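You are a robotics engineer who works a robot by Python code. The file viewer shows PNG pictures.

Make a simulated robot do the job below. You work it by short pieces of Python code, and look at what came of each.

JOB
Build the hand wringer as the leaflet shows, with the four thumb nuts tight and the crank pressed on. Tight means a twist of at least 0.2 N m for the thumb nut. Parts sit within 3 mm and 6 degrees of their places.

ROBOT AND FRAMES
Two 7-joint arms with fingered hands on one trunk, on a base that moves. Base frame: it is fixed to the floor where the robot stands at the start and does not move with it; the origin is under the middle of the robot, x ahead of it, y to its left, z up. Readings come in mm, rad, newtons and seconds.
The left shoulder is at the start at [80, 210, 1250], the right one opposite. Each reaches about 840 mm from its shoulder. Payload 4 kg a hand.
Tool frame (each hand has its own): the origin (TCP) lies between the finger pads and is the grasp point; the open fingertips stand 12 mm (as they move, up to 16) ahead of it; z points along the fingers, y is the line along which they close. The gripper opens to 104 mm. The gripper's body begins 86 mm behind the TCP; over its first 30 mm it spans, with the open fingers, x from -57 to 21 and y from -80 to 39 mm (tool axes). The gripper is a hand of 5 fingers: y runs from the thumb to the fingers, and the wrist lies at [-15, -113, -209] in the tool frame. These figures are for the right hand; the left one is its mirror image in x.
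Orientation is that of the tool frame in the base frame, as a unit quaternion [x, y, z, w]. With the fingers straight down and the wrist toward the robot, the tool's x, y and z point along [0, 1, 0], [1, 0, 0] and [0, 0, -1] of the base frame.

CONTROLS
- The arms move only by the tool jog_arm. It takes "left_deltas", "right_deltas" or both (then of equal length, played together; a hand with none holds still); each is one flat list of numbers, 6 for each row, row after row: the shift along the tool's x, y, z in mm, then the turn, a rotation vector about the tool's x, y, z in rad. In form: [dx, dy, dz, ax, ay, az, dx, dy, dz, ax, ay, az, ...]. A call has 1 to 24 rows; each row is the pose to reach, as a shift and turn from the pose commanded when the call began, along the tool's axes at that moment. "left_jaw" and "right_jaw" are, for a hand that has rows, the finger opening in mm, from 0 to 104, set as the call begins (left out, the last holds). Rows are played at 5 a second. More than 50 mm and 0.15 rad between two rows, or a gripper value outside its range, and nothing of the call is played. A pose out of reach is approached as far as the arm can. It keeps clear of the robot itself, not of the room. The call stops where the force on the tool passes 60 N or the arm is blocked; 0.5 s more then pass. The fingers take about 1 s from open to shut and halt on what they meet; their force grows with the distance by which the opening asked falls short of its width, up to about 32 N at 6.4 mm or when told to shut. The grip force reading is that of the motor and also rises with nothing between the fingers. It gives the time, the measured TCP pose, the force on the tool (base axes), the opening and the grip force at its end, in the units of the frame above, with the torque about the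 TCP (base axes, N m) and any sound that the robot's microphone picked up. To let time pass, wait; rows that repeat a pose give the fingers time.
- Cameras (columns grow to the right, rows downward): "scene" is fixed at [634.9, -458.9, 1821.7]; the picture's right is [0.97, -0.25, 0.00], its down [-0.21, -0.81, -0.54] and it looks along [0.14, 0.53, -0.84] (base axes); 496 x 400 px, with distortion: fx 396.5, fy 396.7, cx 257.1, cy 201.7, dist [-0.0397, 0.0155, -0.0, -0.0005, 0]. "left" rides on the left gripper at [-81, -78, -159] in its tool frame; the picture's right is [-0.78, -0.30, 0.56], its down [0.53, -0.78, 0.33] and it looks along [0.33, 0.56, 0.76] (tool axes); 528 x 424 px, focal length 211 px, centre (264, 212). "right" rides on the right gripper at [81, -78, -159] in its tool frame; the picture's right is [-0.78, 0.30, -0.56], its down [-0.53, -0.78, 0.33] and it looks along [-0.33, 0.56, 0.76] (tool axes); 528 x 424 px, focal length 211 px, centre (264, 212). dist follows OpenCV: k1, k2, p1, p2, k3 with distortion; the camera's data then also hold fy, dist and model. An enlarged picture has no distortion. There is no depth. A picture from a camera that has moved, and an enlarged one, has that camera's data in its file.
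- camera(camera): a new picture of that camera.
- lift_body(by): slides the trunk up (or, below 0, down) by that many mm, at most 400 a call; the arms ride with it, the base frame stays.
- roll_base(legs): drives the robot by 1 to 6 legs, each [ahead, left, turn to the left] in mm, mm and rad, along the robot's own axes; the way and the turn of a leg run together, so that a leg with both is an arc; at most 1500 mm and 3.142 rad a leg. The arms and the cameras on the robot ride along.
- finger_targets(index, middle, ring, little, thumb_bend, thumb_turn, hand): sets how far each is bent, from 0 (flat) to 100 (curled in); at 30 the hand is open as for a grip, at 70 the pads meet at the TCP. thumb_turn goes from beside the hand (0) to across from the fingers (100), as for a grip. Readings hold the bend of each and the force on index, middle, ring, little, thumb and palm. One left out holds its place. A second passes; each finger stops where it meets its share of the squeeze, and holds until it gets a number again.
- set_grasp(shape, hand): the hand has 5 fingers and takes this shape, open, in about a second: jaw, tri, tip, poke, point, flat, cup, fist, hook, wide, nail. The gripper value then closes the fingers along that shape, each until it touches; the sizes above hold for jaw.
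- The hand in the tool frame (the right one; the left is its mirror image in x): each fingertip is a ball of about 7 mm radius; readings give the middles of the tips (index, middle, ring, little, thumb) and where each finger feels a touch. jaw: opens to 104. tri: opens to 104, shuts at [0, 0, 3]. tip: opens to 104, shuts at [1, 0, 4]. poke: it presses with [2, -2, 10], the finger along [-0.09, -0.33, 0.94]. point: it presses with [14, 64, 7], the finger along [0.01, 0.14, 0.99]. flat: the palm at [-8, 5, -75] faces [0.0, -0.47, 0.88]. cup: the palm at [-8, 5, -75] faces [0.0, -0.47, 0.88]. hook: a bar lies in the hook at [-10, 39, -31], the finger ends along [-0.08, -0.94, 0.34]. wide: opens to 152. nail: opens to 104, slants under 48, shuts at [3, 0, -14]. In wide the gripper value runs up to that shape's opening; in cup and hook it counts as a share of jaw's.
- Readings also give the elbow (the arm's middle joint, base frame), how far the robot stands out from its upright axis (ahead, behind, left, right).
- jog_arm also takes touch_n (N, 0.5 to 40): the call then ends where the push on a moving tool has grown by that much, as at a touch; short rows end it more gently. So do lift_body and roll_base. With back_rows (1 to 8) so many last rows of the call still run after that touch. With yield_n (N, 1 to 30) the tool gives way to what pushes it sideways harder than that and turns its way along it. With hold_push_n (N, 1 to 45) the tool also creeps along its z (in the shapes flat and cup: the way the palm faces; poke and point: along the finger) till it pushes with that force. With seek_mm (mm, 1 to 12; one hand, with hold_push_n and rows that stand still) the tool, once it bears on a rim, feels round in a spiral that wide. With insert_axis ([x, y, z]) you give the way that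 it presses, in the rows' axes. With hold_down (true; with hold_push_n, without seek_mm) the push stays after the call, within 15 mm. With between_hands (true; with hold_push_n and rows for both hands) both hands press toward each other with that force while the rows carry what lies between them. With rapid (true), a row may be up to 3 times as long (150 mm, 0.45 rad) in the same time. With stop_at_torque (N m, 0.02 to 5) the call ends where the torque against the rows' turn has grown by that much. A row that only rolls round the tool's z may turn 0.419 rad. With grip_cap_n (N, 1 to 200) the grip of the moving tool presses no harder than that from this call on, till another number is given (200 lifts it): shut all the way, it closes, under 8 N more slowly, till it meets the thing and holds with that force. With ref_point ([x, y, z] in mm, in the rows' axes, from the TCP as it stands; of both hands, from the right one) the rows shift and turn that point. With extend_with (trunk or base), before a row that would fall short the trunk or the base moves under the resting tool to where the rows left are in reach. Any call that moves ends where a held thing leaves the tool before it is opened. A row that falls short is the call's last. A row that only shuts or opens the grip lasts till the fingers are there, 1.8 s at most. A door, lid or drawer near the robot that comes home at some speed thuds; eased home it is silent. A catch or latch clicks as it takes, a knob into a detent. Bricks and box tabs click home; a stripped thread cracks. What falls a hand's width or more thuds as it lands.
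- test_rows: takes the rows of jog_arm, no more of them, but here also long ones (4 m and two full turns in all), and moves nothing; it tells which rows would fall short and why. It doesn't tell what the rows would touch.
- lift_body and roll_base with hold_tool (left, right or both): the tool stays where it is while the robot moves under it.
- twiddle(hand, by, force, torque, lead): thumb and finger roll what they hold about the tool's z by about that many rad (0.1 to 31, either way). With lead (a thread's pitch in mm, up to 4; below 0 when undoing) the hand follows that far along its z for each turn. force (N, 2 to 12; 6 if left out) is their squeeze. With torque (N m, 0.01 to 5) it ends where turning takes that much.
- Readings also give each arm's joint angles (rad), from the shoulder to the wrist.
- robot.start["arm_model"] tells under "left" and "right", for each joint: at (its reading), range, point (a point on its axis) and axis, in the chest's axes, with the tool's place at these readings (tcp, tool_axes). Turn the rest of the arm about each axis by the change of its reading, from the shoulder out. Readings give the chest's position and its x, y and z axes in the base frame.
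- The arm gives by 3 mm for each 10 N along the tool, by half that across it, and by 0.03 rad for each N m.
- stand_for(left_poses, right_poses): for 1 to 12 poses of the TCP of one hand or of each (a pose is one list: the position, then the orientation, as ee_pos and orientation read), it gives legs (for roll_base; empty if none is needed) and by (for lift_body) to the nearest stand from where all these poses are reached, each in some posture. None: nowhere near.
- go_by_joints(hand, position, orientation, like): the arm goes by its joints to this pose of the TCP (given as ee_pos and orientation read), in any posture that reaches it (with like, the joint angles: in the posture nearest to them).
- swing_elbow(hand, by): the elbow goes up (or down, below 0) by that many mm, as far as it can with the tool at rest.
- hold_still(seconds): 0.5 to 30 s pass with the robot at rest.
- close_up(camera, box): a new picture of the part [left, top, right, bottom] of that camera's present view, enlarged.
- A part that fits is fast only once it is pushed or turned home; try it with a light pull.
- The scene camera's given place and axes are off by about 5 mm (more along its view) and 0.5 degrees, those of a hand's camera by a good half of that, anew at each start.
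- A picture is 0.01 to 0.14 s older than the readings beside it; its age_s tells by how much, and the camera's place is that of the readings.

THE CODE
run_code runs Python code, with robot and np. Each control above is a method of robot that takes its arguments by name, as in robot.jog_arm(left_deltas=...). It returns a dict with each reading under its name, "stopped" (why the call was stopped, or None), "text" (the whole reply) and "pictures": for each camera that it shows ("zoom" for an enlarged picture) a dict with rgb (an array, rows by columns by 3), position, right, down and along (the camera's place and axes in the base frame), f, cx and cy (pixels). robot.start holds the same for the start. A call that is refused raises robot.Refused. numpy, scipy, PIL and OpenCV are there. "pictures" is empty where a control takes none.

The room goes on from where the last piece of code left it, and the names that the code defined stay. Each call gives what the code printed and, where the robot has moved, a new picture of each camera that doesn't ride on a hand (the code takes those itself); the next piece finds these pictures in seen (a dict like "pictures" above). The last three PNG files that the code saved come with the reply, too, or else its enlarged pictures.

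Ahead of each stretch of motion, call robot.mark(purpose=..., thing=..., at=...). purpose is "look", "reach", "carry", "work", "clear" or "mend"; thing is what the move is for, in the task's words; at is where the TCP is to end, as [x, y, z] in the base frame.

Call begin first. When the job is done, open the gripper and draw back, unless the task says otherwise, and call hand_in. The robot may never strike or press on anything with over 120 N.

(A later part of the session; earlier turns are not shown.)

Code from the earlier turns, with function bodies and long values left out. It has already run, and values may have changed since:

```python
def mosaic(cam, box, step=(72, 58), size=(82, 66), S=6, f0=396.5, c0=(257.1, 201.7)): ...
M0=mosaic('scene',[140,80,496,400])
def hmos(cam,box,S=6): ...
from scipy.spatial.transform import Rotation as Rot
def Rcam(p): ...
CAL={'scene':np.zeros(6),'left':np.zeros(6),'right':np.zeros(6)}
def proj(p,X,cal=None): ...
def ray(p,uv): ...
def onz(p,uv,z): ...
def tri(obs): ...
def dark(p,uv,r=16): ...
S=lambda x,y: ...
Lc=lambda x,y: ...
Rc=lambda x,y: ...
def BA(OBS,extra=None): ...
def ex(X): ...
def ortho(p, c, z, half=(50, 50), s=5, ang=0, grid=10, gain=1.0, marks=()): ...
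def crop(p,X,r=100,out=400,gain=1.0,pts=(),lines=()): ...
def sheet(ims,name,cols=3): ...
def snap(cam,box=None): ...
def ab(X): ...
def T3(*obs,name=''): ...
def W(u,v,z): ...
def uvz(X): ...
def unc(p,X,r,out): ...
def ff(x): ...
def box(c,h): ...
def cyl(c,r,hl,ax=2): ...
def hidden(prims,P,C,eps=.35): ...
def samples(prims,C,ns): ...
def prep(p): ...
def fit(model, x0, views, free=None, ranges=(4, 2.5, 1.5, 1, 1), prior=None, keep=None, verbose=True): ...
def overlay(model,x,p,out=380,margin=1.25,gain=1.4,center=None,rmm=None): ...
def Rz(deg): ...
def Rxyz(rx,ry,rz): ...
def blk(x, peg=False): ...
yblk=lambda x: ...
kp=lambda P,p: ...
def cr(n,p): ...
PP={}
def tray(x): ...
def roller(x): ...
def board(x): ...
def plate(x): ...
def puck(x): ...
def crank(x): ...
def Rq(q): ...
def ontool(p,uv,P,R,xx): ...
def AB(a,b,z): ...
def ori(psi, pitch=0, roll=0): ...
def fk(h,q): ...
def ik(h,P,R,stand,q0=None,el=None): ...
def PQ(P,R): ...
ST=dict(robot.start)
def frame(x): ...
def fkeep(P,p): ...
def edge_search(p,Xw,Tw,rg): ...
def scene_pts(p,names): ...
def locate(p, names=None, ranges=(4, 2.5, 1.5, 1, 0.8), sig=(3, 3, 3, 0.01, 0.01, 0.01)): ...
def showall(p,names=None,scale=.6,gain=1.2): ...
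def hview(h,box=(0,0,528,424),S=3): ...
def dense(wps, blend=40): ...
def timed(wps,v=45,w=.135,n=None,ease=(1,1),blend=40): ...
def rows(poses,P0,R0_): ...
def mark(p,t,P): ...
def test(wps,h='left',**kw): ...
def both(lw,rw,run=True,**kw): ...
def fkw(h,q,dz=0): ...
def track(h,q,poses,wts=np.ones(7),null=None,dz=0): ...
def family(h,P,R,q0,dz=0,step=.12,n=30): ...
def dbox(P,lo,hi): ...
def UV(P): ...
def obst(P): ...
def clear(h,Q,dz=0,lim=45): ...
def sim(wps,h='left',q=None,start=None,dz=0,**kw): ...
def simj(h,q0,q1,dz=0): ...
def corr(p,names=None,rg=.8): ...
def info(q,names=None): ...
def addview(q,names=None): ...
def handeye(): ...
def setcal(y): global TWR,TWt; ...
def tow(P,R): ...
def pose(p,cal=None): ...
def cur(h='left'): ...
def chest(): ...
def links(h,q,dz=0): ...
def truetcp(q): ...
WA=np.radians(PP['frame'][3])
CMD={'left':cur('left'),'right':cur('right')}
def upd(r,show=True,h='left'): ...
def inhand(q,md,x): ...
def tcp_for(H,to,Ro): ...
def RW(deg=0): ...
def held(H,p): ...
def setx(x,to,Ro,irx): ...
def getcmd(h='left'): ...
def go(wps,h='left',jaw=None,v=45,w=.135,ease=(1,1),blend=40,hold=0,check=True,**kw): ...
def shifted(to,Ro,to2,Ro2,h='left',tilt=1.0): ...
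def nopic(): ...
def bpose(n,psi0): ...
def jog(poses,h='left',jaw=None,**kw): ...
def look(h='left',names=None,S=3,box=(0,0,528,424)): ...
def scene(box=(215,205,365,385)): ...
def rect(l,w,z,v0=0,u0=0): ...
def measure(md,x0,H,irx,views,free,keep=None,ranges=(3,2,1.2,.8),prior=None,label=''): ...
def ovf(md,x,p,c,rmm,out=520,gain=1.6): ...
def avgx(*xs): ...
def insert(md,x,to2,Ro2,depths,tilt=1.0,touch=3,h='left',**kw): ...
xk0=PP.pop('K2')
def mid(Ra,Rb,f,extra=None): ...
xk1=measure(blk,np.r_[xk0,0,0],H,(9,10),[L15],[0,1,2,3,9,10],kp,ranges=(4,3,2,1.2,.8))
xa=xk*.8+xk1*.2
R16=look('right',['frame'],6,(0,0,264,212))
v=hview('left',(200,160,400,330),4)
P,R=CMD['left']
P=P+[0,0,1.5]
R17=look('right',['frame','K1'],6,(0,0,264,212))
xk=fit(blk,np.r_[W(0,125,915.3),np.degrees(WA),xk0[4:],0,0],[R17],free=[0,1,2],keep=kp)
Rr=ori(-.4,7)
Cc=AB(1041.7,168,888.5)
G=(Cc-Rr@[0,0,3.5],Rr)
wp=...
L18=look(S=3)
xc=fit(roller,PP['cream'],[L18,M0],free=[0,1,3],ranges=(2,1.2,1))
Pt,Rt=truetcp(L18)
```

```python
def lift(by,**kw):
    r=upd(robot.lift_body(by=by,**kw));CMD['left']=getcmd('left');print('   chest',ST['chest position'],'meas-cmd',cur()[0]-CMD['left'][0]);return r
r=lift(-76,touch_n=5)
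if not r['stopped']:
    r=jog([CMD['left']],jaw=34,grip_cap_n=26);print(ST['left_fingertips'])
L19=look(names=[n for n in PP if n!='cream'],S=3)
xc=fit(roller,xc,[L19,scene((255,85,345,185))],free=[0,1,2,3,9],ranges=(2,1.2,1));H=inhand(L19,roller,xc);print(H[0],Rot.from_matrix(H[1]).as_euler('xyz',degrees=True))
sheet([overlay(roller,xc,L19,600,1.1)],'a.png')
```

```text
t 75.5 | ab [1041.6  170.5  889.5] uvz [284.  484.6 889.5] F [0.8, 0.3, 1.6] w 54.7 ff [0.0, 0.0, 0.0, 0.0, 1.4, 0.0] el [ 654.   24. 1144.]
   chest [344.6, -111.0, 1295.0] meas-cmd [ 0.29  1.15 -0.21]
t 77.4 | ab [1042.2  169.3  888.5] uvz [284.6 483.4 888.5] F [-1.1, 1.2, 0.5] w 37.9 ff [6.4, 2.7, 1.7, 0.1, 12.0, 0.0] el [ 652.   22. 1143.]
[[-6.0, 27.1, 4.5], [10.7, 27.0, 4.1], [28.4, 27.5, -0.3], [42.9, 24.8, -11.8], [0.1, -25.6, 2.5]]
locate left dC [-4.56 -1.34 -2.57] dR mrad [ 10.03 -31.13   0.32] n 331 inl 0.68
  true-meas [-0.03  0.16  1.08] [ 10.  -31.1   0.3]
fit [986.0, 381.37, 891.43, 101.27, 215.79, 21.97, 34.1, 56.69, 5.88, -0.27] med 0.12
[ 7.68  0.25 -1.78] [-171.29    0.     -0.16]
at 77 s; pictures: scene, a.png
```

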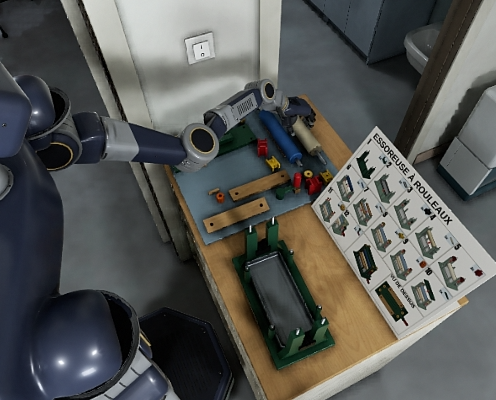

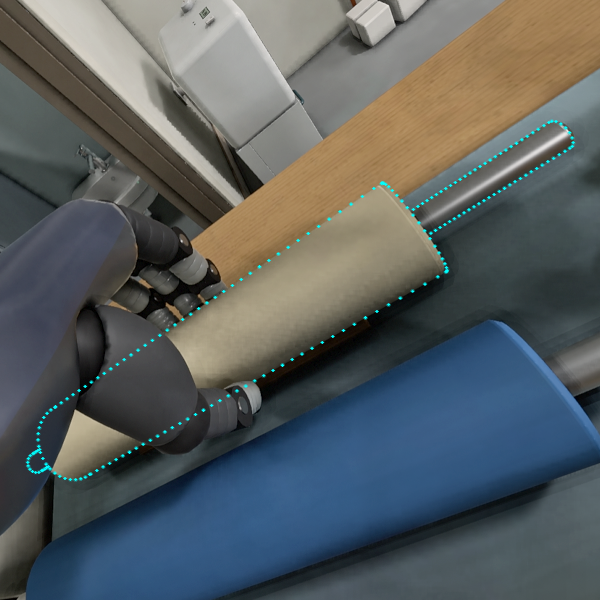

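```python
def locate(p,names=None,ranges=(4,2.5,1.5,1,.8),sig=(1.5,1.5,1.5,.003,.003,.003),neff=120):
    names=list(PP) if names is None else names
    C0,R0_=pose(p);q=dict(p);q['cam']='none';CAL['none']=np.zeros(6);v=np.zeros(6);sig=np.array(sig)
    def setp(v):
        R=Rot.from_rotvec(v[3:]).as_matrix()@R0_;q['position']=C0+v[:3];q['right'],q['down'],q['along']=R.T
    setp(v);prep(p);q['g']=p['g'];X,T=scene_pts(q,names)
    for rg in ranges:
        setp(v);idx,m,nr,w,sc=edge_search(q,X,T,rg)
        def f(y): setp(y);return ((proj(q,X[idx])-m)*nr).sum(1)/sc
        r0=f(v);J=np.array([(f(v+np.eye(6)[i]*sig[i]*.05)-r0)/.05 for i in range(6)]).T;y0=v/sig;d=np.zeros(6);cs=max(.2,rg/4)
        for it in range(12):
            e=r0+J@d;ww=w**2/(1+(w*e/cs)**2);ww*=min(1,neff/max(ww.sum(),1))/.25**2
            d=np.linalg.solve(J.T@(J*ww[:,None])+np.eye(6),-J.T@(ww*r0)-y0)
        v=(y0+d)*sig
    setp(v);q['dv']=v;q['raw']=p;e=np.abs(e[w>0])
    print('  locate',p['cam'],'n',len(e),'inl %.2f'%(e<.25).mean(),end=' ')
    return q
mark('carry','cream roller',W(0,-8,938))
r=jog([CMD['left']],jaw=31);print(ST['left_fingertips'])
r=lift(76)
xc0=PP.pop('cream')
L20=look(S=3);S20=scene((255,65,345,175))
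P,R=truetcp(L20);x=setx(xc0,P+AB(0,7.7,1.8),roller(xc)[1],(None,9))
xc=fit(roller,x,[L20,S20],free=[0,1,2,3,9],ranges=(5,3,2,1.2,1));H=inhand(L20,roller,xc);print(H[0],Rot.from_matrix(H[1]).as_euler('xyz',degrees=True),ST['left_wrist_torque'])
sheet([overlay(roller,xc,p,500,1.1) for p in (L20,S20)],'a.png')
```

```text
t 78.1 | ab [1042.3  169.2  888.4] uvz [284.7 483.3 888.4] F [-1.1, -0.4, 0.0] w 34.7 ff [12.6, 6.1, 3.6, 1.2, 24.6, 0.0] el [ 652.   22. 1143.]
[[-6.3, 25.6, 3.9], [10.7, 27.0, 4.1], [27.4, 26.7, 1.4], [43.7, 23.6, -12.2], [0.1, -25.6, 2.5]]
t 79.5 | ab [1041.6  168.9  965.7] uvz [284.1 482.9 965.7] F [-0.1, 0.2, -5.9] w 34.7 ff [9.7, 4.8, 2.2, 0.6, 18.3, 0.0] el [ 652.   22. 1220.]
   chest [345.9, -110.0, 1370.5] meas-cmd [ 0.33  0.26 -0.38]
  locate left n 617 inl 0.38   true-meas [-0.51  0.74 -1.82] [ 4.5 -5.   4.5]
fit [985.63, 380.61, 964.97, 102.64, 215.79, 21.97, 34.1, 56.69, 5.88, 1.81] med 0.20
[ 6.76  0.55 -0.97] [-172.72   -1.97   -1.55] [-0.03, -0.01, 0.02]
at 80 s; pictures: scene, a.png
```

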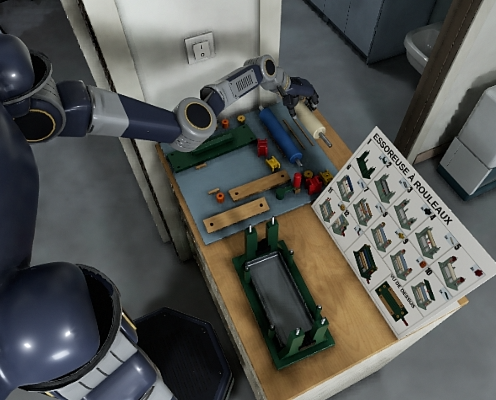

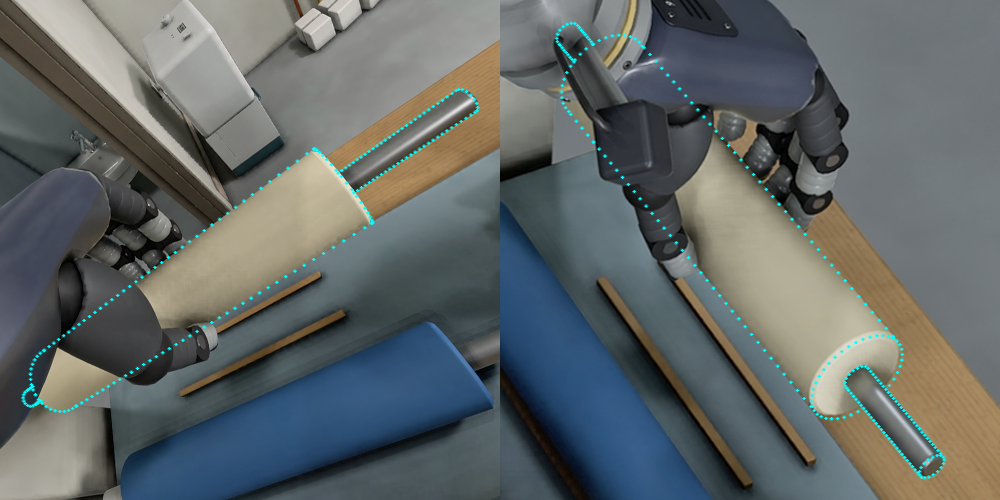

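```python
P,R=CMD['left'];Ro=roller(xc)[1]
def rolT(H,to,R):
    # keep the hand's pitch, bring the roller's axis along +v
    ax=R@H[1][:,0];tg=RW()[:,1];c=np.cross(ax,tg);D=Rot.from_rotvec(c/np.linalg.norm(c)*np.arcsin(np.linalg.norm(c))).as_matrix();R2=D@R;return to-R2@H[0],R2
T=rolT(H,W(0,0,1046),R)
wp=[(AB(880,130,1060),R,80),(AB(745,-60,1112),T[1],70),(T[0]+AB(0,10,62),T[1],35),(T[0]+[0,0,20],T[1],10),T]
r=go(wp,v=40)
def measure_roller(x0,H,views):
    to,Ro=held(H,views[0]);ax=Ro[:,0];x=np.array(x0);x[:3]=to;x[3]=np.degrees(np.arctan2(ax[1],ax[0]));x[9]=-np.degrees(np.arcsin(ax[2]))
    print(' predicted',uvz(x[:3]),x[3]-np.degrees(WA),x[9])
    x=fit(roller,x,views,free=[0,1,2,3,9],ranges=(4,2.5,1.5,1),verbose=False);print(' fitted   ',uvz(x[:3]),x[3]-np.degrees(WA),x[9]);return x
L21=look(names=['frame','tray','K1','K2']);R21=look('right',['frame','K1','K2'],6,(0,0,264,212));S21=scene()
xc=measure_roller(xc,H,[L21,R21,S21])
sheet([overlay(roller,xc,p,500,1.1) for p in (L21,R21,S21)],'a.png')
```

```text
left clear: {} mg 0.03(j1,row 19) end 0.03 el [ 321. -171. 1162.]
t 83.9 | ab [ 727.2 -300.4 1044.2] uvz [  -0.2   -5.2 1044.2] F [0.6, 0.3, -5.9] w 34.4 ff [9.3, 4.6, 2.0, 0.0, 16.8, 0.1] el [ 358. -126. 1117.]
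   meas-cmd [ 0.19  1.54 -0.56] mrad [ 0.8  3.2 -1.6]
  locate left n 1677 inl 0.32   true-meas [-0.67 -0.02  0.72] [ 2.  -8.3 -1.9]
  locate right n 1271 inl 0.41   true-meas [ 1.54 -0.69  0.14] [ 2.8 -4.5  1.4]
 predicted [  -0.25    1.56 1046.17] 89.80453507850055 -0.12248088352975209
 fitted    [   0.08    1.67 1044.68] 88.93281073888947 3.0056157922782947
at 84 s; pictures: scene, a.png
```

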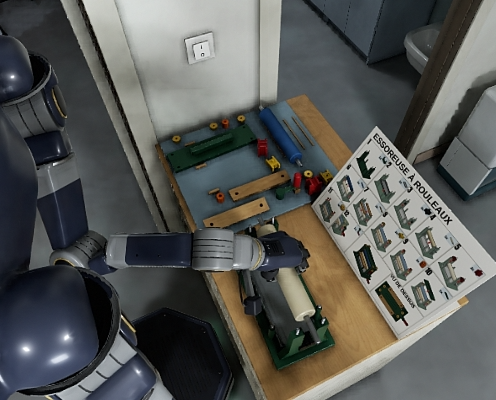

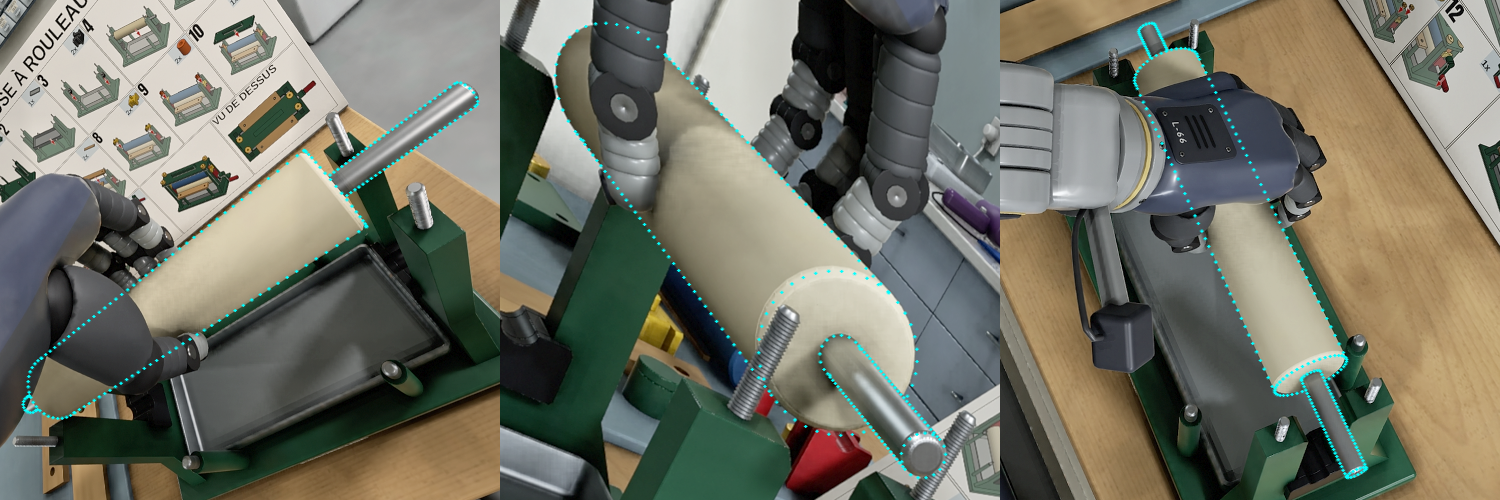

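```python
def level(x,to2,tiltf=1):
    _,Ro,to=roller(x);ax=Ro[:,0];c=np.cross(ax,RW()[:,1]);D=Rot.from_rotvec(c).as_matrix();P,R=CMD['left'];return to2+D@(P-to),D@R
A=level(xc,W(0,0.3,1030))
r=go([(A[0],A[1],6),(A[0]-[0,0,74],A[1])],v=24)
L22=look(names=['frame','tray','K1','K2']);R22=look('right',['frame','K1','K2'],6,(0,0,264,212));S22=scene()
H=inhand(L21,roller,xc);xc=measure_roller(xc,H,[L22,R22,S22])
sheet([overlay(roller,xc,p,500,1.1) for p in (L22,R22,S22)],'a.png')
```

```text
left clear: {} mg 0.19(j1,row 4) end 0.19 el [ 364. -103. 1100.]
t 85.7 | ab [ 725.3 -303.9  956.8] uvz [ -1.9  -8.9 956.8] F [-0.1, 0.5, -6.4] w 35.3 ff [9.4, 5.3, 1.5, 0.1, 17.1, 0.0] el [ 376.  -87. 1097.]
   meas-cmd [-1.29 -0.98  1.25] mrad [-1.6  0.9  2.9]
  locate left n 1304 inl 0.37   true-meas [ 0.06  0.16 -0.11] [ 1.8 -6.2 -3.2]
  locate right n 1094 inl 0.41   true-meas [2.09 0.07 0.87] [-1.5 -2.3  1.9]
 predicted [ -1.06  -1.89 956.88] 90.19209598052937 0.16297780844492518
 fitted    [ -0.47  -0.45 957.68] 90.2676046507237 0.9611820979507398
at 86 s; pictures: scene, a.png
```

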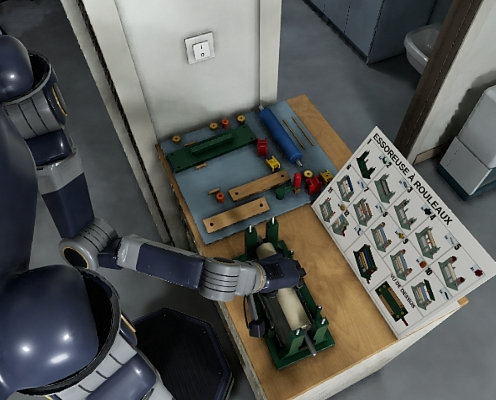

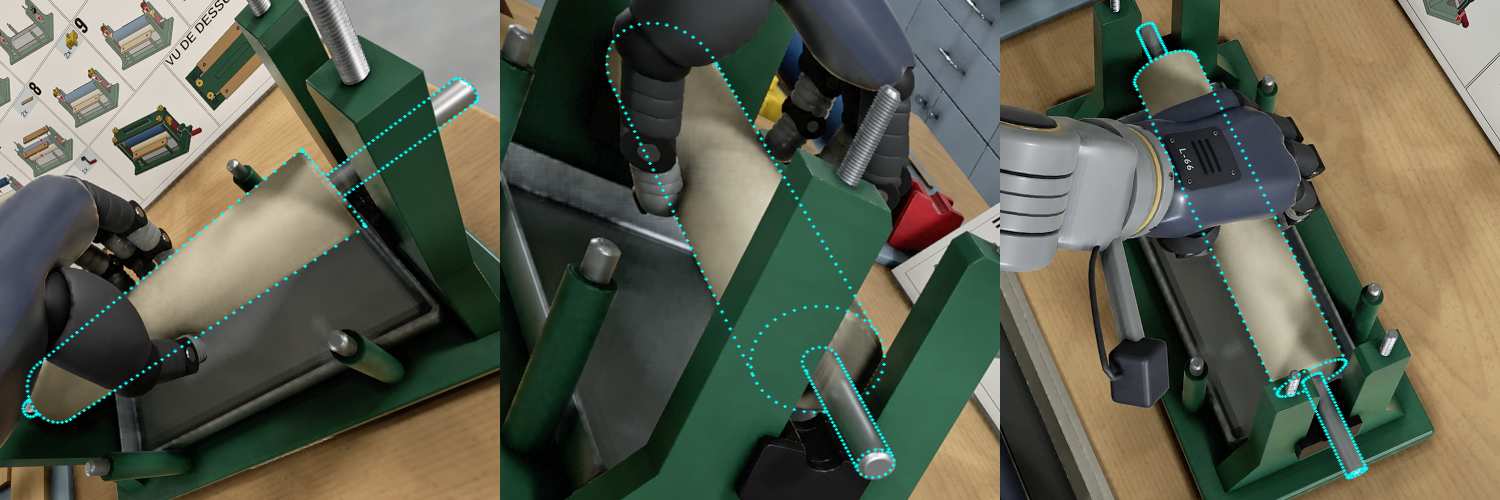

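```python
A=level(xc,W(0.4,0.2,955))
r=jog([(A[0]-[0,0,d],A[1]) for d in (0,4,8,11,13,15,17,19)],touch_n=6)
R23=look('right',['frame','K1','K2'],6,(0,0,264,212));S23=scene()
x=xc.copy();x[:3]=W(.4,.2,940);x[3]=np.degrees(WA)+90;x[9]=0
xc=fit(roller,x,[R23,S23],free=[0,1,2,3,9],ranges=(3,2,1.5,1));print(uvz(xc[:3]))
sheet([overlay(roller,xc,p,500,1.1) for p in (R23,S23)],'a.png')
```

```text
t 87.9 | ab [ 725.7 -303.4  938.4] uvz [ -1.5  -8.3 938.4] F [0.1, 0.4, -4.1] w 34.8 ff [11.1, 6.3, 2.7, 0.0, 20.1, 0.0] el [ 381.  -87. 1096.]
  > stopped in row 8 (left hand): the force on the tool changed by as much as was asked; the commanded pose now lies on the row's line, as far along as the tool got
  locate right n 1126 inl 0.41   true-meas [ 1.62 -0.71 -0.63] [ 5.1 -3.4  0.9]
fit [772.78, -143.82, 941.13, 98.15, 215.79, 21.97, 34.1, 56.69, 5.88, -0.23] med 0.14
[  0.83   0.26 941.13]
at 88 s; pictures: scene, a.png
```

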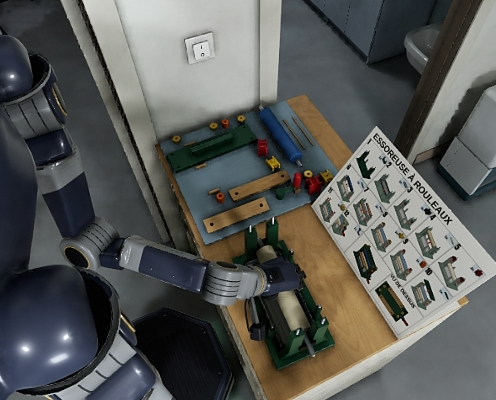

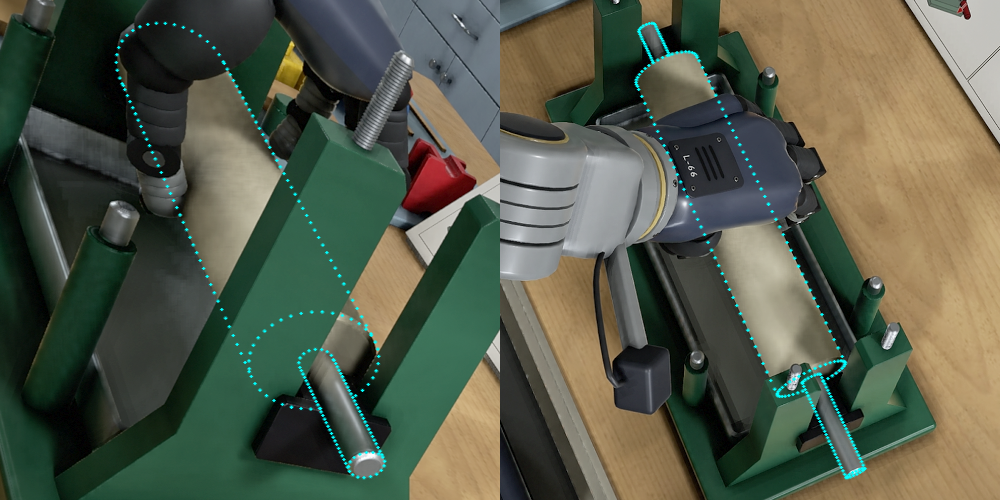

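```python
P,R=CMD['left']
mark('clear','cream roller',P);r=jog([(P-[0,0,.5],R)],jaw=62)
r=go([(np.r_[P[:2],1010],R)],ease=(1,0),check=False)
ps=bpose('R1',-20);G=(np.r_[PP['R1'][:2],905.5],ori(ps));print(ps)
mark('reach','red bearing block',G[0])
wp=[(np.r_[P[:2],1090],R,35),(AB(770,-110,1095),ori(-8),60),(G[0]+AB(-15,-25,110),ori(ps),40),(G[0]+[0,0,62],G[1],12),(G[0]+[0,0,40],G[1])]
r=go(wp,jaw=43,ease=(0,1))
R24=look('right',['frame','K1','K2'],6,(0,0,264,212));S24=scene()
xc=fit(roller,xc,[R24,S24],free=[0,1,2,3,9],ranges=(2,1.5,1));print(uvz(xc[:3]));PP['cream']=xc
L24=look()
xk=fit(blk,PP['R1'],[L24],free=[0,1,3],keep=kp,ranges=(2,1.2,1));print(xk[:4]-PP['R1'][:4])
sheet([overlay(roller,xc,S24,500,1.2),overlay(blk,xk,L24,500,3)],'a.png')
```

```text
t 90.1 | ab [ 726.5 -303.1  936.1] uvz [ -0.8  -8.  936.1] F [-0.6, 0.3, -0.5] w 62.0 ff [0.1, 0.1, 0.0, 0.1, 0.0, 0.0] el [ 379.  -84. 1096.]
t 91.0 | ab [ 728.1 -305.4 1012.7] uvz [   1.   -10.2 1012.7] F [-1.0, -0.3, 0.2] w 62.0 ff [0.1, 0.0, 0.1, 0.0, 0.0, 0.0] el [ 380. -110. 1105.]
   meas-cmd [ 1.2  -2.71  2.74] mrad [ 0.6  4.7 -2.7]
-23.960513324855697
  left clear: {} mg 0.32(j1,row 0) end 0.68 el [ 592.   -3. 1143.]
t 94.6 | ab [898.5 152.8 945.5] uvz [142.2 457.9 945.5] F [-0.5, -0.3, 0.0] w 43.2 ff [0.0, 0.1, 0.1, 0.1, 0.0, 0.1] el [ 587.   -0. 1144.]
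   meas-cmd [ 0.15 -0.44 -0.03] mrad [ 4.4 -0.1 -3.1]
  locate right n 1195 inl 0.40   true-meas [ 1.73 -0.24  0.08] [ 2.3 -4.2  1.5]
fit [772.61, -143.74, 940.52, 98.09, 215.79, 21.97, 34.1, 56.69, 5.88, -0.02] med 0.11
[  0.68   0.37 940.52]
  locate left n 1906 inl 0.50   true-meas [ 0.62  1.47 -1.2 ] [-0.   1.7  0.2]
fit [849.74, 329.22, 868.99, 77.5, 39.31, 27.82, 44.69, 5.04, 23.77] med 0.17
[-0.12 -0.13  0.   -0.04]
at 95 s; pictures: scene, a.png
```

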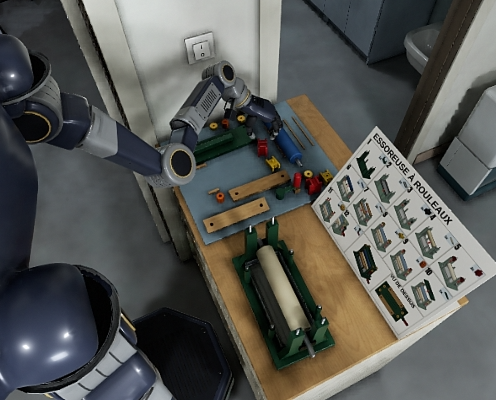

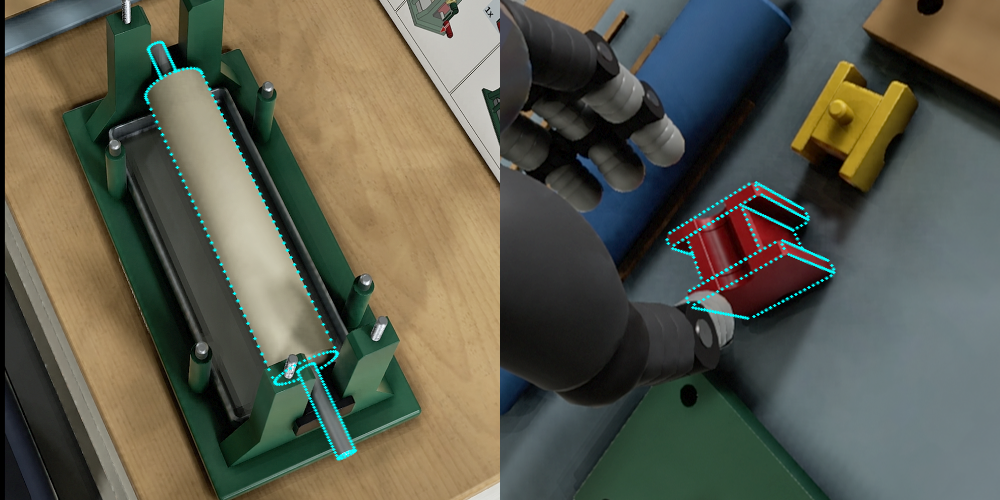

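```python
def corrected(q,Pdes,Rdes=None,f=1.0):
    # command that puts the true TCP at Pdes, given the offset seen in picture q
    Pt,_=truetcp(q);return Pdes-f*(Pt-CMD['left'][0])
def pinch(b=68,t=68,**kw):
    r=upd(robot.finger_targets(index=b,middle=b,thumb_bend=t,hand='left',**kw));print('  ',ST['left_fingertips'],ST['left_bend']);return r
def pick_block(n,md,q,xk,G,keep=None):
    Pg=corrected(q,np.r_[xk[:2],G[0][2]],f=.7);P,R=CMD['left']
    r=go([(np.r_[Pg[:2],P[2]-12],G[1],6),(Pg,G[1])],v=11,check=False,grip_cap_n=12)
    if r['stopped'] or max(ST['left_finger forces'])>1.5: print('CONTACT');return None
    pinch();L=look(names=[m for m in PP if m!=n],S=4)
    xk=fit(md,xk,[L],free=[0,1,3],keep=keep,ranges=(2.5,1.5,1,.7));H=inhand(L,md,xk);print('H',H[0],Rot.from_matrix(H[1]).as_euler('xyz',degrees=True))
    return L,xk,H
L25,xk,H=pick_block('R1',blk,L24,xk,G,kp)
def slotT(H,v,z,psi):
    o=[tcp_for(H,W(0,v,z),RW(d)) for d in(0,180)];return min(o,key=lambda T:Rot.from_matrix(T[1]@ori(psi).T).magnitude())
P,R=CMD['left'];T=slotT(H,125,1037,-94);xk0=PP.pop('R1')
mark('carry','red bearing block',T[0]-[0,0,96])
wp=[(P+[0,0,70],R,35),(AB(800,20,1075),ori(-60),70),(T[0]+AB(5,35,42),T[1],30),(T[0]+[0,0,22],T[1],12),T]
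r=go(wp)
def hover_measure(md,x0,H,v,keep=None,names=('frame','cream','K1','K2','tray'),use=(0,1)):
    names=[n for n in PP if n in names or (n[0] in 'RYK' and PP[n][2]>900) or (n=='blue' and PP[n][2]>950) or (n[0]=='b' and PP[n][2]>930)]
    L=look(names=names,S=4);Rr=look('right',names,6,(0,0,264,212));Sx=scene();vs=[L,Rr,Sx]
    x=measure(md,np.r_[x0[:9],0,0],H,(9,10),[vs[i] for i in use],[0,1,2,3,9,10],keep,ranges=(4,3,2,1.2,.8))
    x1=fit(md,x,[L],free=[0,1,2,3,9,10],keep=keep,ranges=(2,1.2,.8),verbose=False);print(' left only',uvz(x1[:3]),'yaw %.2f'%(x1[3]-np.degrees(WA)),x1[9:])
    sheet([ovf(md,x,p,W(0,v,1045),50) for p in vs],'a.png');return x,x1,vs
xk,xk1,VS=hover_measure(blk,xk0,H,125,kp,use=(0,1,2))
```

```text
t 96.1 | ab [896.6 151.6 905.5] uvz [140.4 456.5 905.5] F [-0.6, 0.7, -0.2] w 43.2 ff [0.1, 0.0, 0.0, 0.0, 0.0, 0.0] el [ 578.    5. 1138.]
   meas-cmd [-0.81 -1.22 -0.88] mrad [ 4.4 -0.1 -3.1]
t 97.4 | ab [897.9 153.4 907. ] uvz [141.6 458.5 907. ] F [-0.6, -1.0, 2.5] w 24.5 ff [3.7, 3.7, 0.0, 0.0, 7.7, 0.0] el [ 578.    5. 1138.]
   [[-6.1, 26.3, 5.9], [12.1, 25.2, 8.0], [26.3, 28.6, -0.7], [41.4, 32.1, -11.9], [-2.5, -13.1, 4.8]] [53.0, 54.0, 53.0, 53.0, 68.0, 100.0]
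  locate left n 1443 inl 0.56   true-meas [ 0.11 -0.03 -0.83] [ 0.9  0.1 -0.4]
fit [850.87, 328.1, 868.99, 75.95, 39.31, 27.82, 44.69, 5.04, 23.77] med 0.15
H [-1.09  1.63 37.15] [-179.91   -0.31    1.39]
  left clear: {} mg 0.01(j6,row 7) end 0.17 el [ 535.   38. 1101.]
t 101.0 | ab [ 736.3 -168.9 1073.3] uvz [   0.5  126.6 1073.3] F [-1.6, 0.3, 0.6] w 24.5 ff [3.2, 4.8, 0.1, 0.0, 7.9, 0.0] el [ 528.   32. 1104.]
   meas-cmd [-0.29 -0.15 -0.9 ] mrad [-1.5  3.5  3.3]
  locate left n 1682 inl 0.39   true-meas [ 1.37  0.68 -0.04] [-4.5  0.  -1.2]
  locate right n 1358 inl 0.43   true-meas [ 1.82 -0.29  0.12] [ 2.1 -4.   1.5]
 predicted [   0.99  125.17 1036.07] yaw 0.12 [-0.31  0.25]
 fitted    [   1.44  119.41 1037.03] yaw -0.10 [-2.76  1.  ]
 left only [   2.37  120.29 1035.42] yaw 2.95 [2.6  1.48]
at 101 s; pictures: scene, a.png
```

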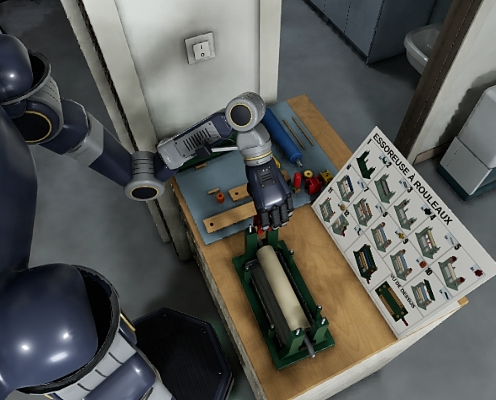

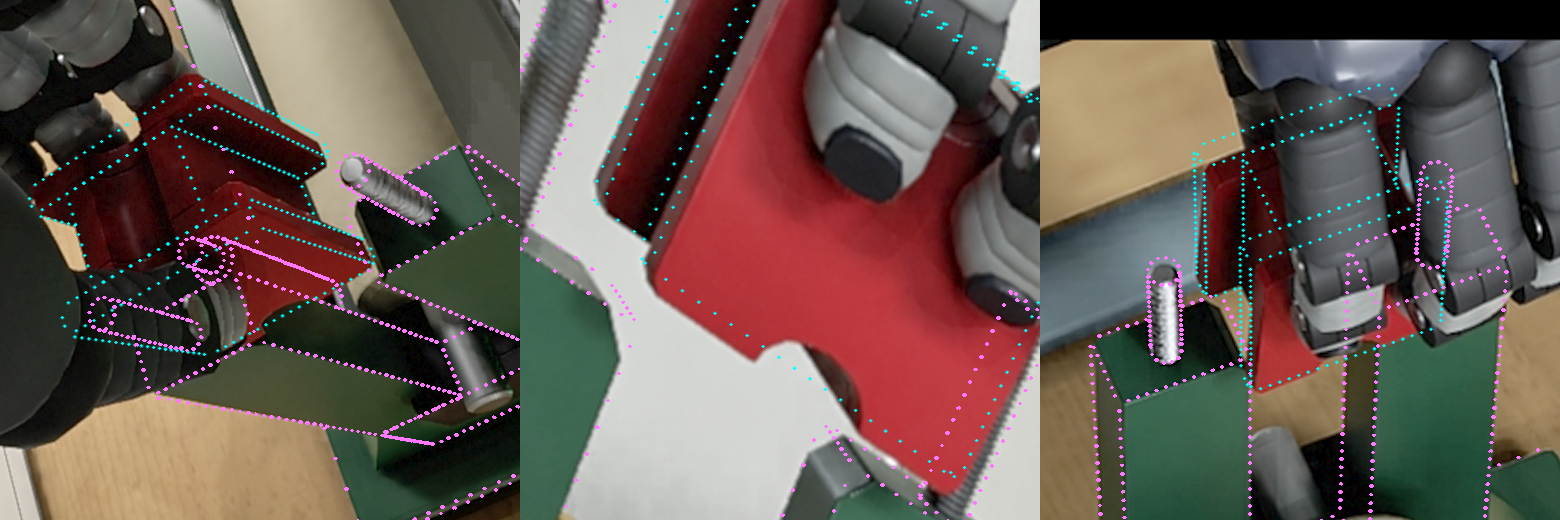

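```python
def score(md,x,views,keep=None):
    pr,R,t=md(x);s=[]
    for p in views:
        C=(pose(p)[0]-t)@R;P,T=samples(pr,C,[]);ok=~hidden(pr,P,C)
        if keep is not None: ok&=keep(P,p)
        X=P[ok]@R.T+t;idx,m,nr,w,sc=edge_search(p,X,T[ok]@R.T,.9);e=((proj(p,X[idx])-m)*nr).sum(1)/sc;s.append((w*np.exp(-.5*(e/.35)**2)).sum()/len(X))
    return np.array(s)
def multifit(md,x,views,free,keep,starts,ranges=(2.5,1.5,1,.8)):
    out=[]
    for du,dv,dz,rx,ry in starts:
        y=x.copy();y[:3]+=RW()@[du,dv,dz];y[9]+=rx;y[10]+=ry
        y=fit(md,y,views,free=free,keep=keep,ranges=ranges,verbose=False);out.append((score(md,y,views,keep),y))
    out.sort(key=lambda o:-o[0].sum())
    for s,y in out[:3]: print('  ',s,uvz(y[:3]),'yaw %.2f'%(y[3]-np.degrees(WA)),y[9:])
    return out[0][1]
x=xk.copy();x[9]=0
xk=multifit(blk,x,VS,[0,1,2,3,9,10],kp,[(0,0,0,0,0),(0,0,0,4,0),(0,-2,0,4,0),(0,1,-1,7,0),(0,-2,-1,0,0)])
sheet([ovf(blk,xk,p,W(0,122,1055),45) for p in VS],'a.png')
```

```text
[0.43 0.52 0.51] [   1.76  120.48 1035.78] yaw 2.27 [2.54 1.68]
   [0.43 0.52 0.51] [   1.76  120.48 1035.77] yaw 2.27 [2.54 1.67]
   [0.47 0.47 0.46] [   1.83  120.51 1036.18] yaw 2.29 [2.37 1.59]
at 101 s; pictures: a.png
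```

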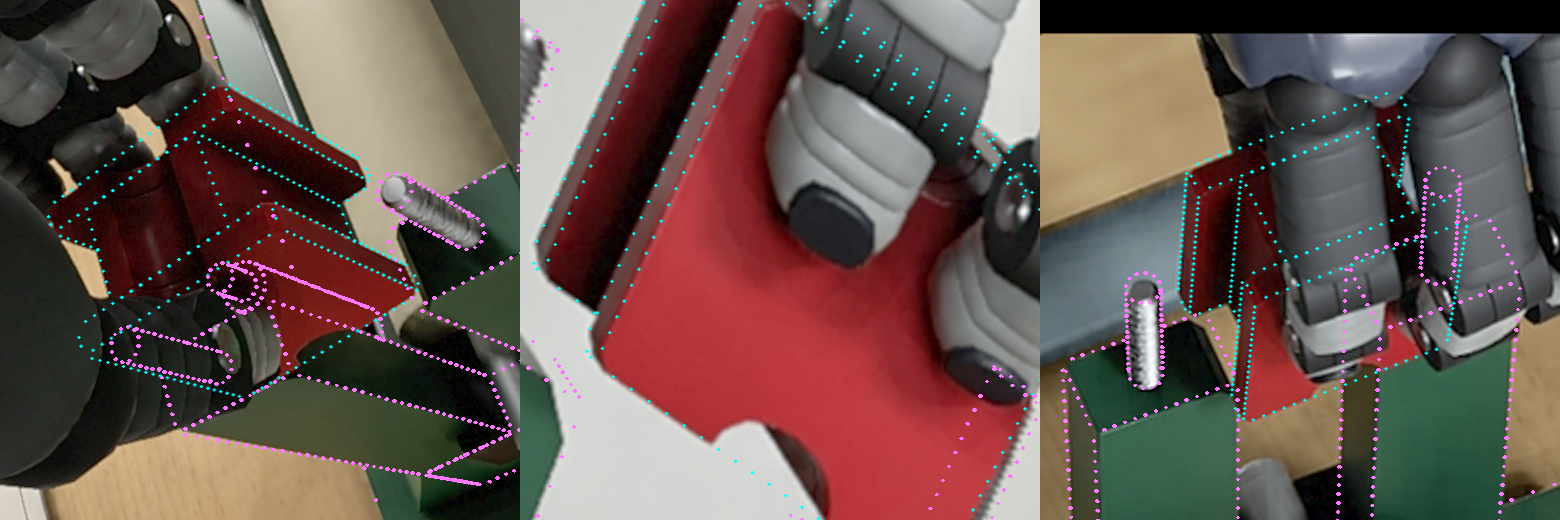

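```python
def yawnear(x): return RW(180*np.round((x[3]-np.degrees(WA))/180))
r=insert(blk,xk,W(0,125,0),yawnear(xk),[1,3,5,7,9,11,14]+list(np.arange(19,85,5))+[88,91,93],touch=3)
R26=look('right',['frame','K1','K2','cream'],6,(0,0,264,212))
x=xk.copy();x[:3]=W(0,125,cur()[0][2]-37.5);x[3]=np.degrees(WA);x[9:]=0
x=fit(blk,x,[R26],free=[0,2],keep=kp);print(uvz(x[:3]))
sheet([overlay(blk,x,R26,500,2.5)],'a.png')
```

```text
t 106.2 | ab [ 734.8 -162.2  981.4] uvz [ -1.3 133.2 981.4] F [-0.2, 0.2, -0.4] w 24.7 ff [3.3, 4.9, 0.0, 0.0, 8.0, 0.4] el [ 475.   36. 1084.]
  locate right n 1262 inl 0.42   true-meas [ 1.78 -0.11 -0.11] [ 2.7 -3.6  1.4]
fit [755.35, -20.38, 944.28, 7.89, 39.31, 27.82, 44.69, 5.04, 23.77, 0.0, 0.0] med 0.37
[  0.52 124.93 944.28]
at 106 s; pictures: scene, a.png
```

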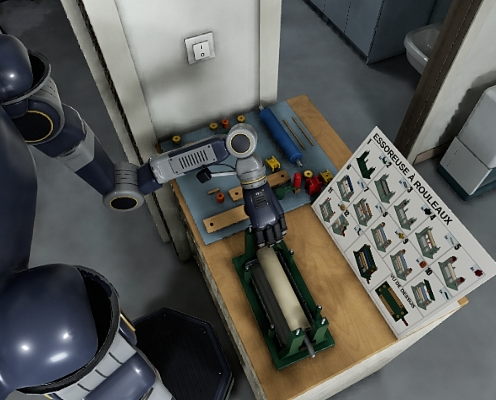

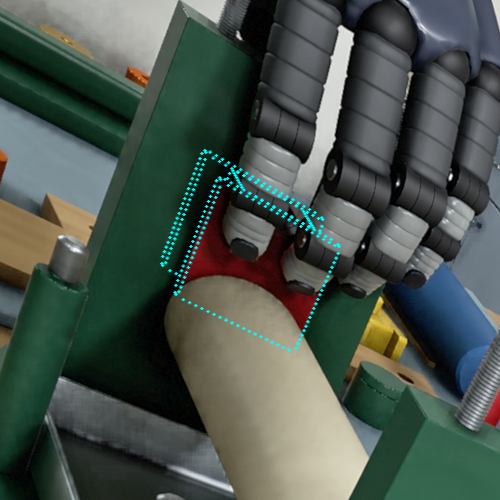

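```python
P,R=CMD['left']
mark('clear','red bearing block',P)
r=upd(robot.finger_targets(index=50,middle=50,ring=42,little=38,thumb_bend=53,hand='left'));print(ST['left_fingertips'])
ps=bpose('R2',85);Rg=ori(ps,0,-12);print(ps,ab(Rg[:,2]*100));
if ab(Rg[:,2])[0]<0: Rg=ori(ps,0,12)
print(ab(Rg[:,2]*100))
Cg=np.r_[PP['R2'][:2],901.5];G=(Cg-Rg@[0,1,3.5],Rg)
wp=[(np.r_[P[:2],1088],R,25),(AB(800,-60,1095),ori(-20),60),(G[0]+AB(-50,10,135),ori(65)@ori(ps).T@Rg,50),(G[0]+[0,0,100],Rg,12),(G[0]+[0,0,80],Rg)]
Q=sim(wp);test(wp);clear('left',Q[-1:],dz=-80,lim=80);nopic()
```

```text
t 107.5 | ab [ 734.6 -162.4  981.7] uvz [ -1.5 133.  981.7] F [0.0, -0.3, -0.2] w 49.7 ff [0.0, 0.1, 0.0, 0.0, 0.0, 0.0] el [ 475.   36. 1084.]
[[-6.5, 33.8, 4.0], [11.2, 36.1, 5.7], [27.5, 43.6, 0.1], [40.9, 40.9, -12.8], [4.9, -30.2, 3.7]]
84.6260234845588 [ 20.7   -1.95 -97.81]
[ 20.7   -1.95 -97.81]
  left clear: {} mg 0.14(j6,row 3) end 0.48 el [ 616.  -47. 1178.]
(long)
24 rows: every row is in reach
  left clear: {'elbow/frame': (78, 0), 'fore/frame': (26, 0), 'wrist/leaflet': (63, 0), 'cam/leaflet': (27, 0)} mg 0.48(j6,row 0) end 0.48 el [ 616.  -47. 1098.]
at 107 s; pictures: scene, x.png
```

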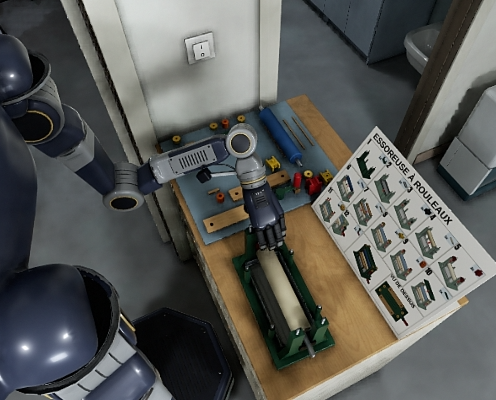

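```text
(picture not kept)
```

```python
mark('reach','second red bearing block',G[0])
r=go(wp,w=.147);print(ST['left_fingertips'])
R27=look('right',['frame','K1','K2','cream'],6,(0,0,264,212));S27=scene()
x[2]=940.3;x=fit(blk,x,[R27,S27],free=[0,1,2],keep=kp);print(uvz(x[:3]));PP['R1']=x
L27=look(S=4)
xk=fit(blk,PP['R2'],[L27],free=[0,1,3],keep=kp,ranges=(2,1.2,1));print(xk[:4]-PP['R2'][:4])
clear('left',np.array([ST['left_joint angles']]),dz=-80,lim=80)
Pt,Rt=truetcp(L27);print(Pt-CMD['left'][0],'tips',ab(Pt+np.array(ST['left_fingertips'])@Rt.T))
ln=[[AB(937,-87,865),AB(937+.635*150,-87,1015)]]
sheet([overlay(blk,x,S27,600,2),crop(L27,np.r_[xk[:2],900],330,600,1.3,lines=ln)],'a.png')
```

```text
left clear: {} mg 0.14(j6,row 3) end 0.48 el [ 616.  -47. 1178.]
t 110.7 | ab [ 820.1  -59.9 1084.8] uvz [  77.3  240.7 1084.8] F [0.8, 0.2, -0.4] w 49.1 ff [0.0, 0.0, 0.0, 0.1, 0.0, 0.0] el [ 491.   28. 1088.]
t 113.8 | ab [966.3 -40.9 982.5] uvz [222.1 268.8 982.5] F [0.7, -0.4, 0.3] w 49.1 ff [0.0, 0.0, 0.1, 0.0, 0.1, 0.0] el [ 612.  -42. 1179.]
   meas-cmd [-0.88  0.26 -2.44] mrad [ 2.5  3.  -3. ]
[[-5.9, 32.8, 3.6], [11.7, 33.2, 3.9], [27.5, 43.6, 0.1], [43.1, 50.1, -14.8], [4.9, -30.2, 3.7]]
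  locate right n 1260 inl 0.45   true-meas [ 1.82 -0.29 -0.02] [ 2.4 -4.   1.6]
fit [755.16, -20.24, 941.62, 7.89, 39.31, 27.82, 44.69, 5.04, 23.77, 0.0, 0.0] med 0.23
[  0.35 125.09 941.62]
  locate left n 1852 inl 0.41   true-meas [1.42 0.95 1.35] [ 0.9 -1.  -1.3]
fit [956.75, 153.3, 868.21, 6.72, 39.31, 27.82, 44.69, 5.04, 23.77] med 0.18
[ 0.18 -0.07  0.    0.59]
  left clear: {'elbow/frame': (78, 0), 'fore/frame': (25, 0), 'wrist/frame': (79, 0), 'wrist/leaflet': (62, 0), 'cam/leaflet': (26, 0)} mg 0.48(j6,row 0) end 0.48 el [ 616.  -47. 1097.]
[ 0.54  1.21 -1.09] tips [[977.59  -8.25 981.65]
 [960.55  -6.16 977.73]
 [945.4    5.78 978.22]
 [927.78  14.   989.6 ]
 [960.92 -69.91 979.1 ]]
at 114 s; pictures: scene, a.png
```

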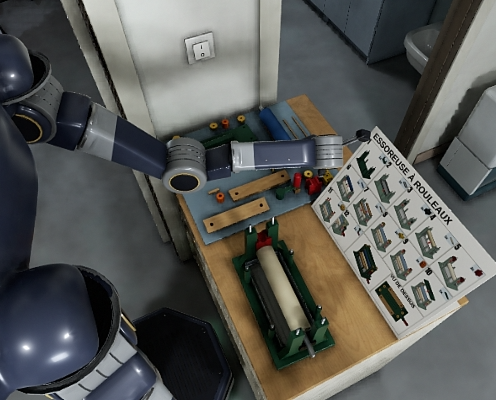

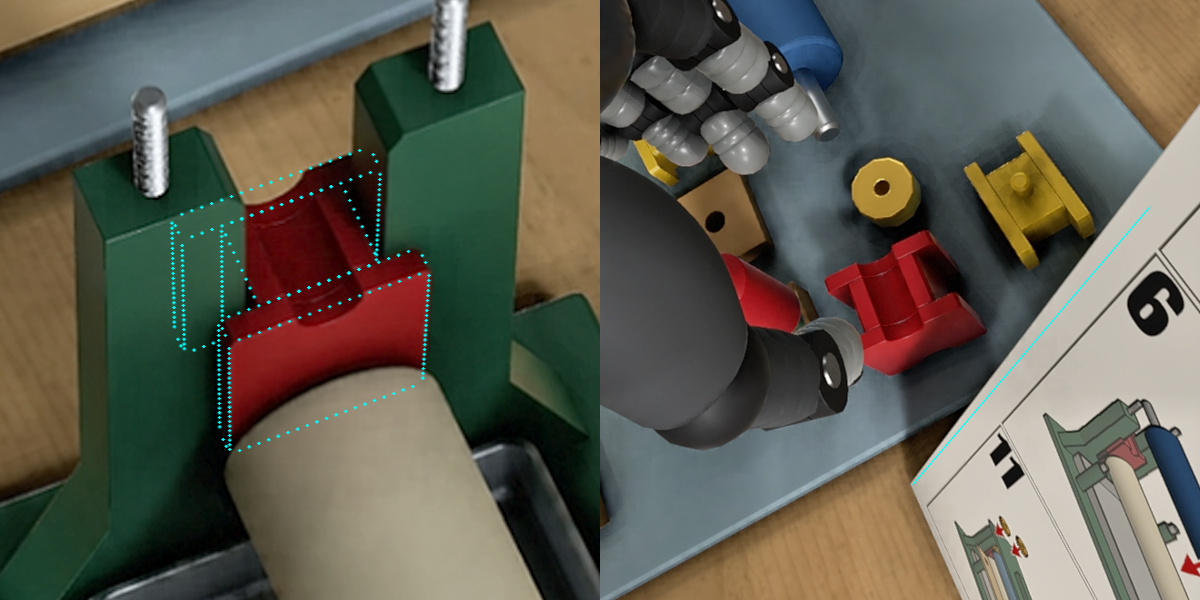

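```python
r=lift(-78.5,touch_n=4)
if not r['stopped'] and max(ST['left_finger forces'])<1.5:
    pinch(b=66,t=64)
    L28=look(names=[m for m in PP if m!='R2'],S=4)
    xk=np.r_[xk,0,0];xk=multifit(blk,xk,[L28],[0,1,3,9,10],kp,[(0,0,0,0,0),(0,1.5,0,0,0),(0,-1.5,0,0,0)]);H=inhand(L28,blk,xk);print('H',H[0],Rot.from_matrix(H[1]).as_euler('xyz',degrees=True))
    sheet([overlay(blk,xk,L28,500,2)],'a.png')
```

```text
t 119.1 | ab [965.8 -40.6 905.7] uvz [221.5 269.1 905.7] F [0.6, 0.0, -1.0] w 49.1 ff [0.0, 0.0, 0.0, 0.0, 0.0, 0.0] el [ 613.  -47. 1100.]
   chest [344.7, -111.1, 1294.7] meas-cmd [-0.39  0.87  0.38]
t 120.4 | ab [965.7 -40.5 905.8] uvz [221.4 269.2 905.8] F [-0.1, 0.1, 0.5] w 26.1 ff [1.5, 0.8, 0.0, 0.0, 2.3, 0.0] el [ 610.  -44. 1108.]
   [[-6.7, 20.6, 6.7], [11.8, 22.1, 6.1], [27.5, 43.6, 0.1], [43.1, 50.1, -14.8], [2.1, -18.8, 3.3]] [58.0, 58.0, 42.0, 38.0, 62.0, 100.0]
  locate left n 1386 inl 0.38   true-meas [0.42 1.41 0.4 ] [-1.2 -0.3  0.2]
   [0.58] [225.36 270.68 868.21] yaw -1.32 [-0.44  0.02]
   [0.58] [225.35 270.62 868.21] yaw -1.28 [-0.53  0.03]
   [0.32] [225.11 266.77 868.21] yaw -1.64 [0.68 0.06]
H [ 4.56  0.18 37.85] [179.59 -11.87 179.38]
at 120 s; pictures: scene, a.png
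```

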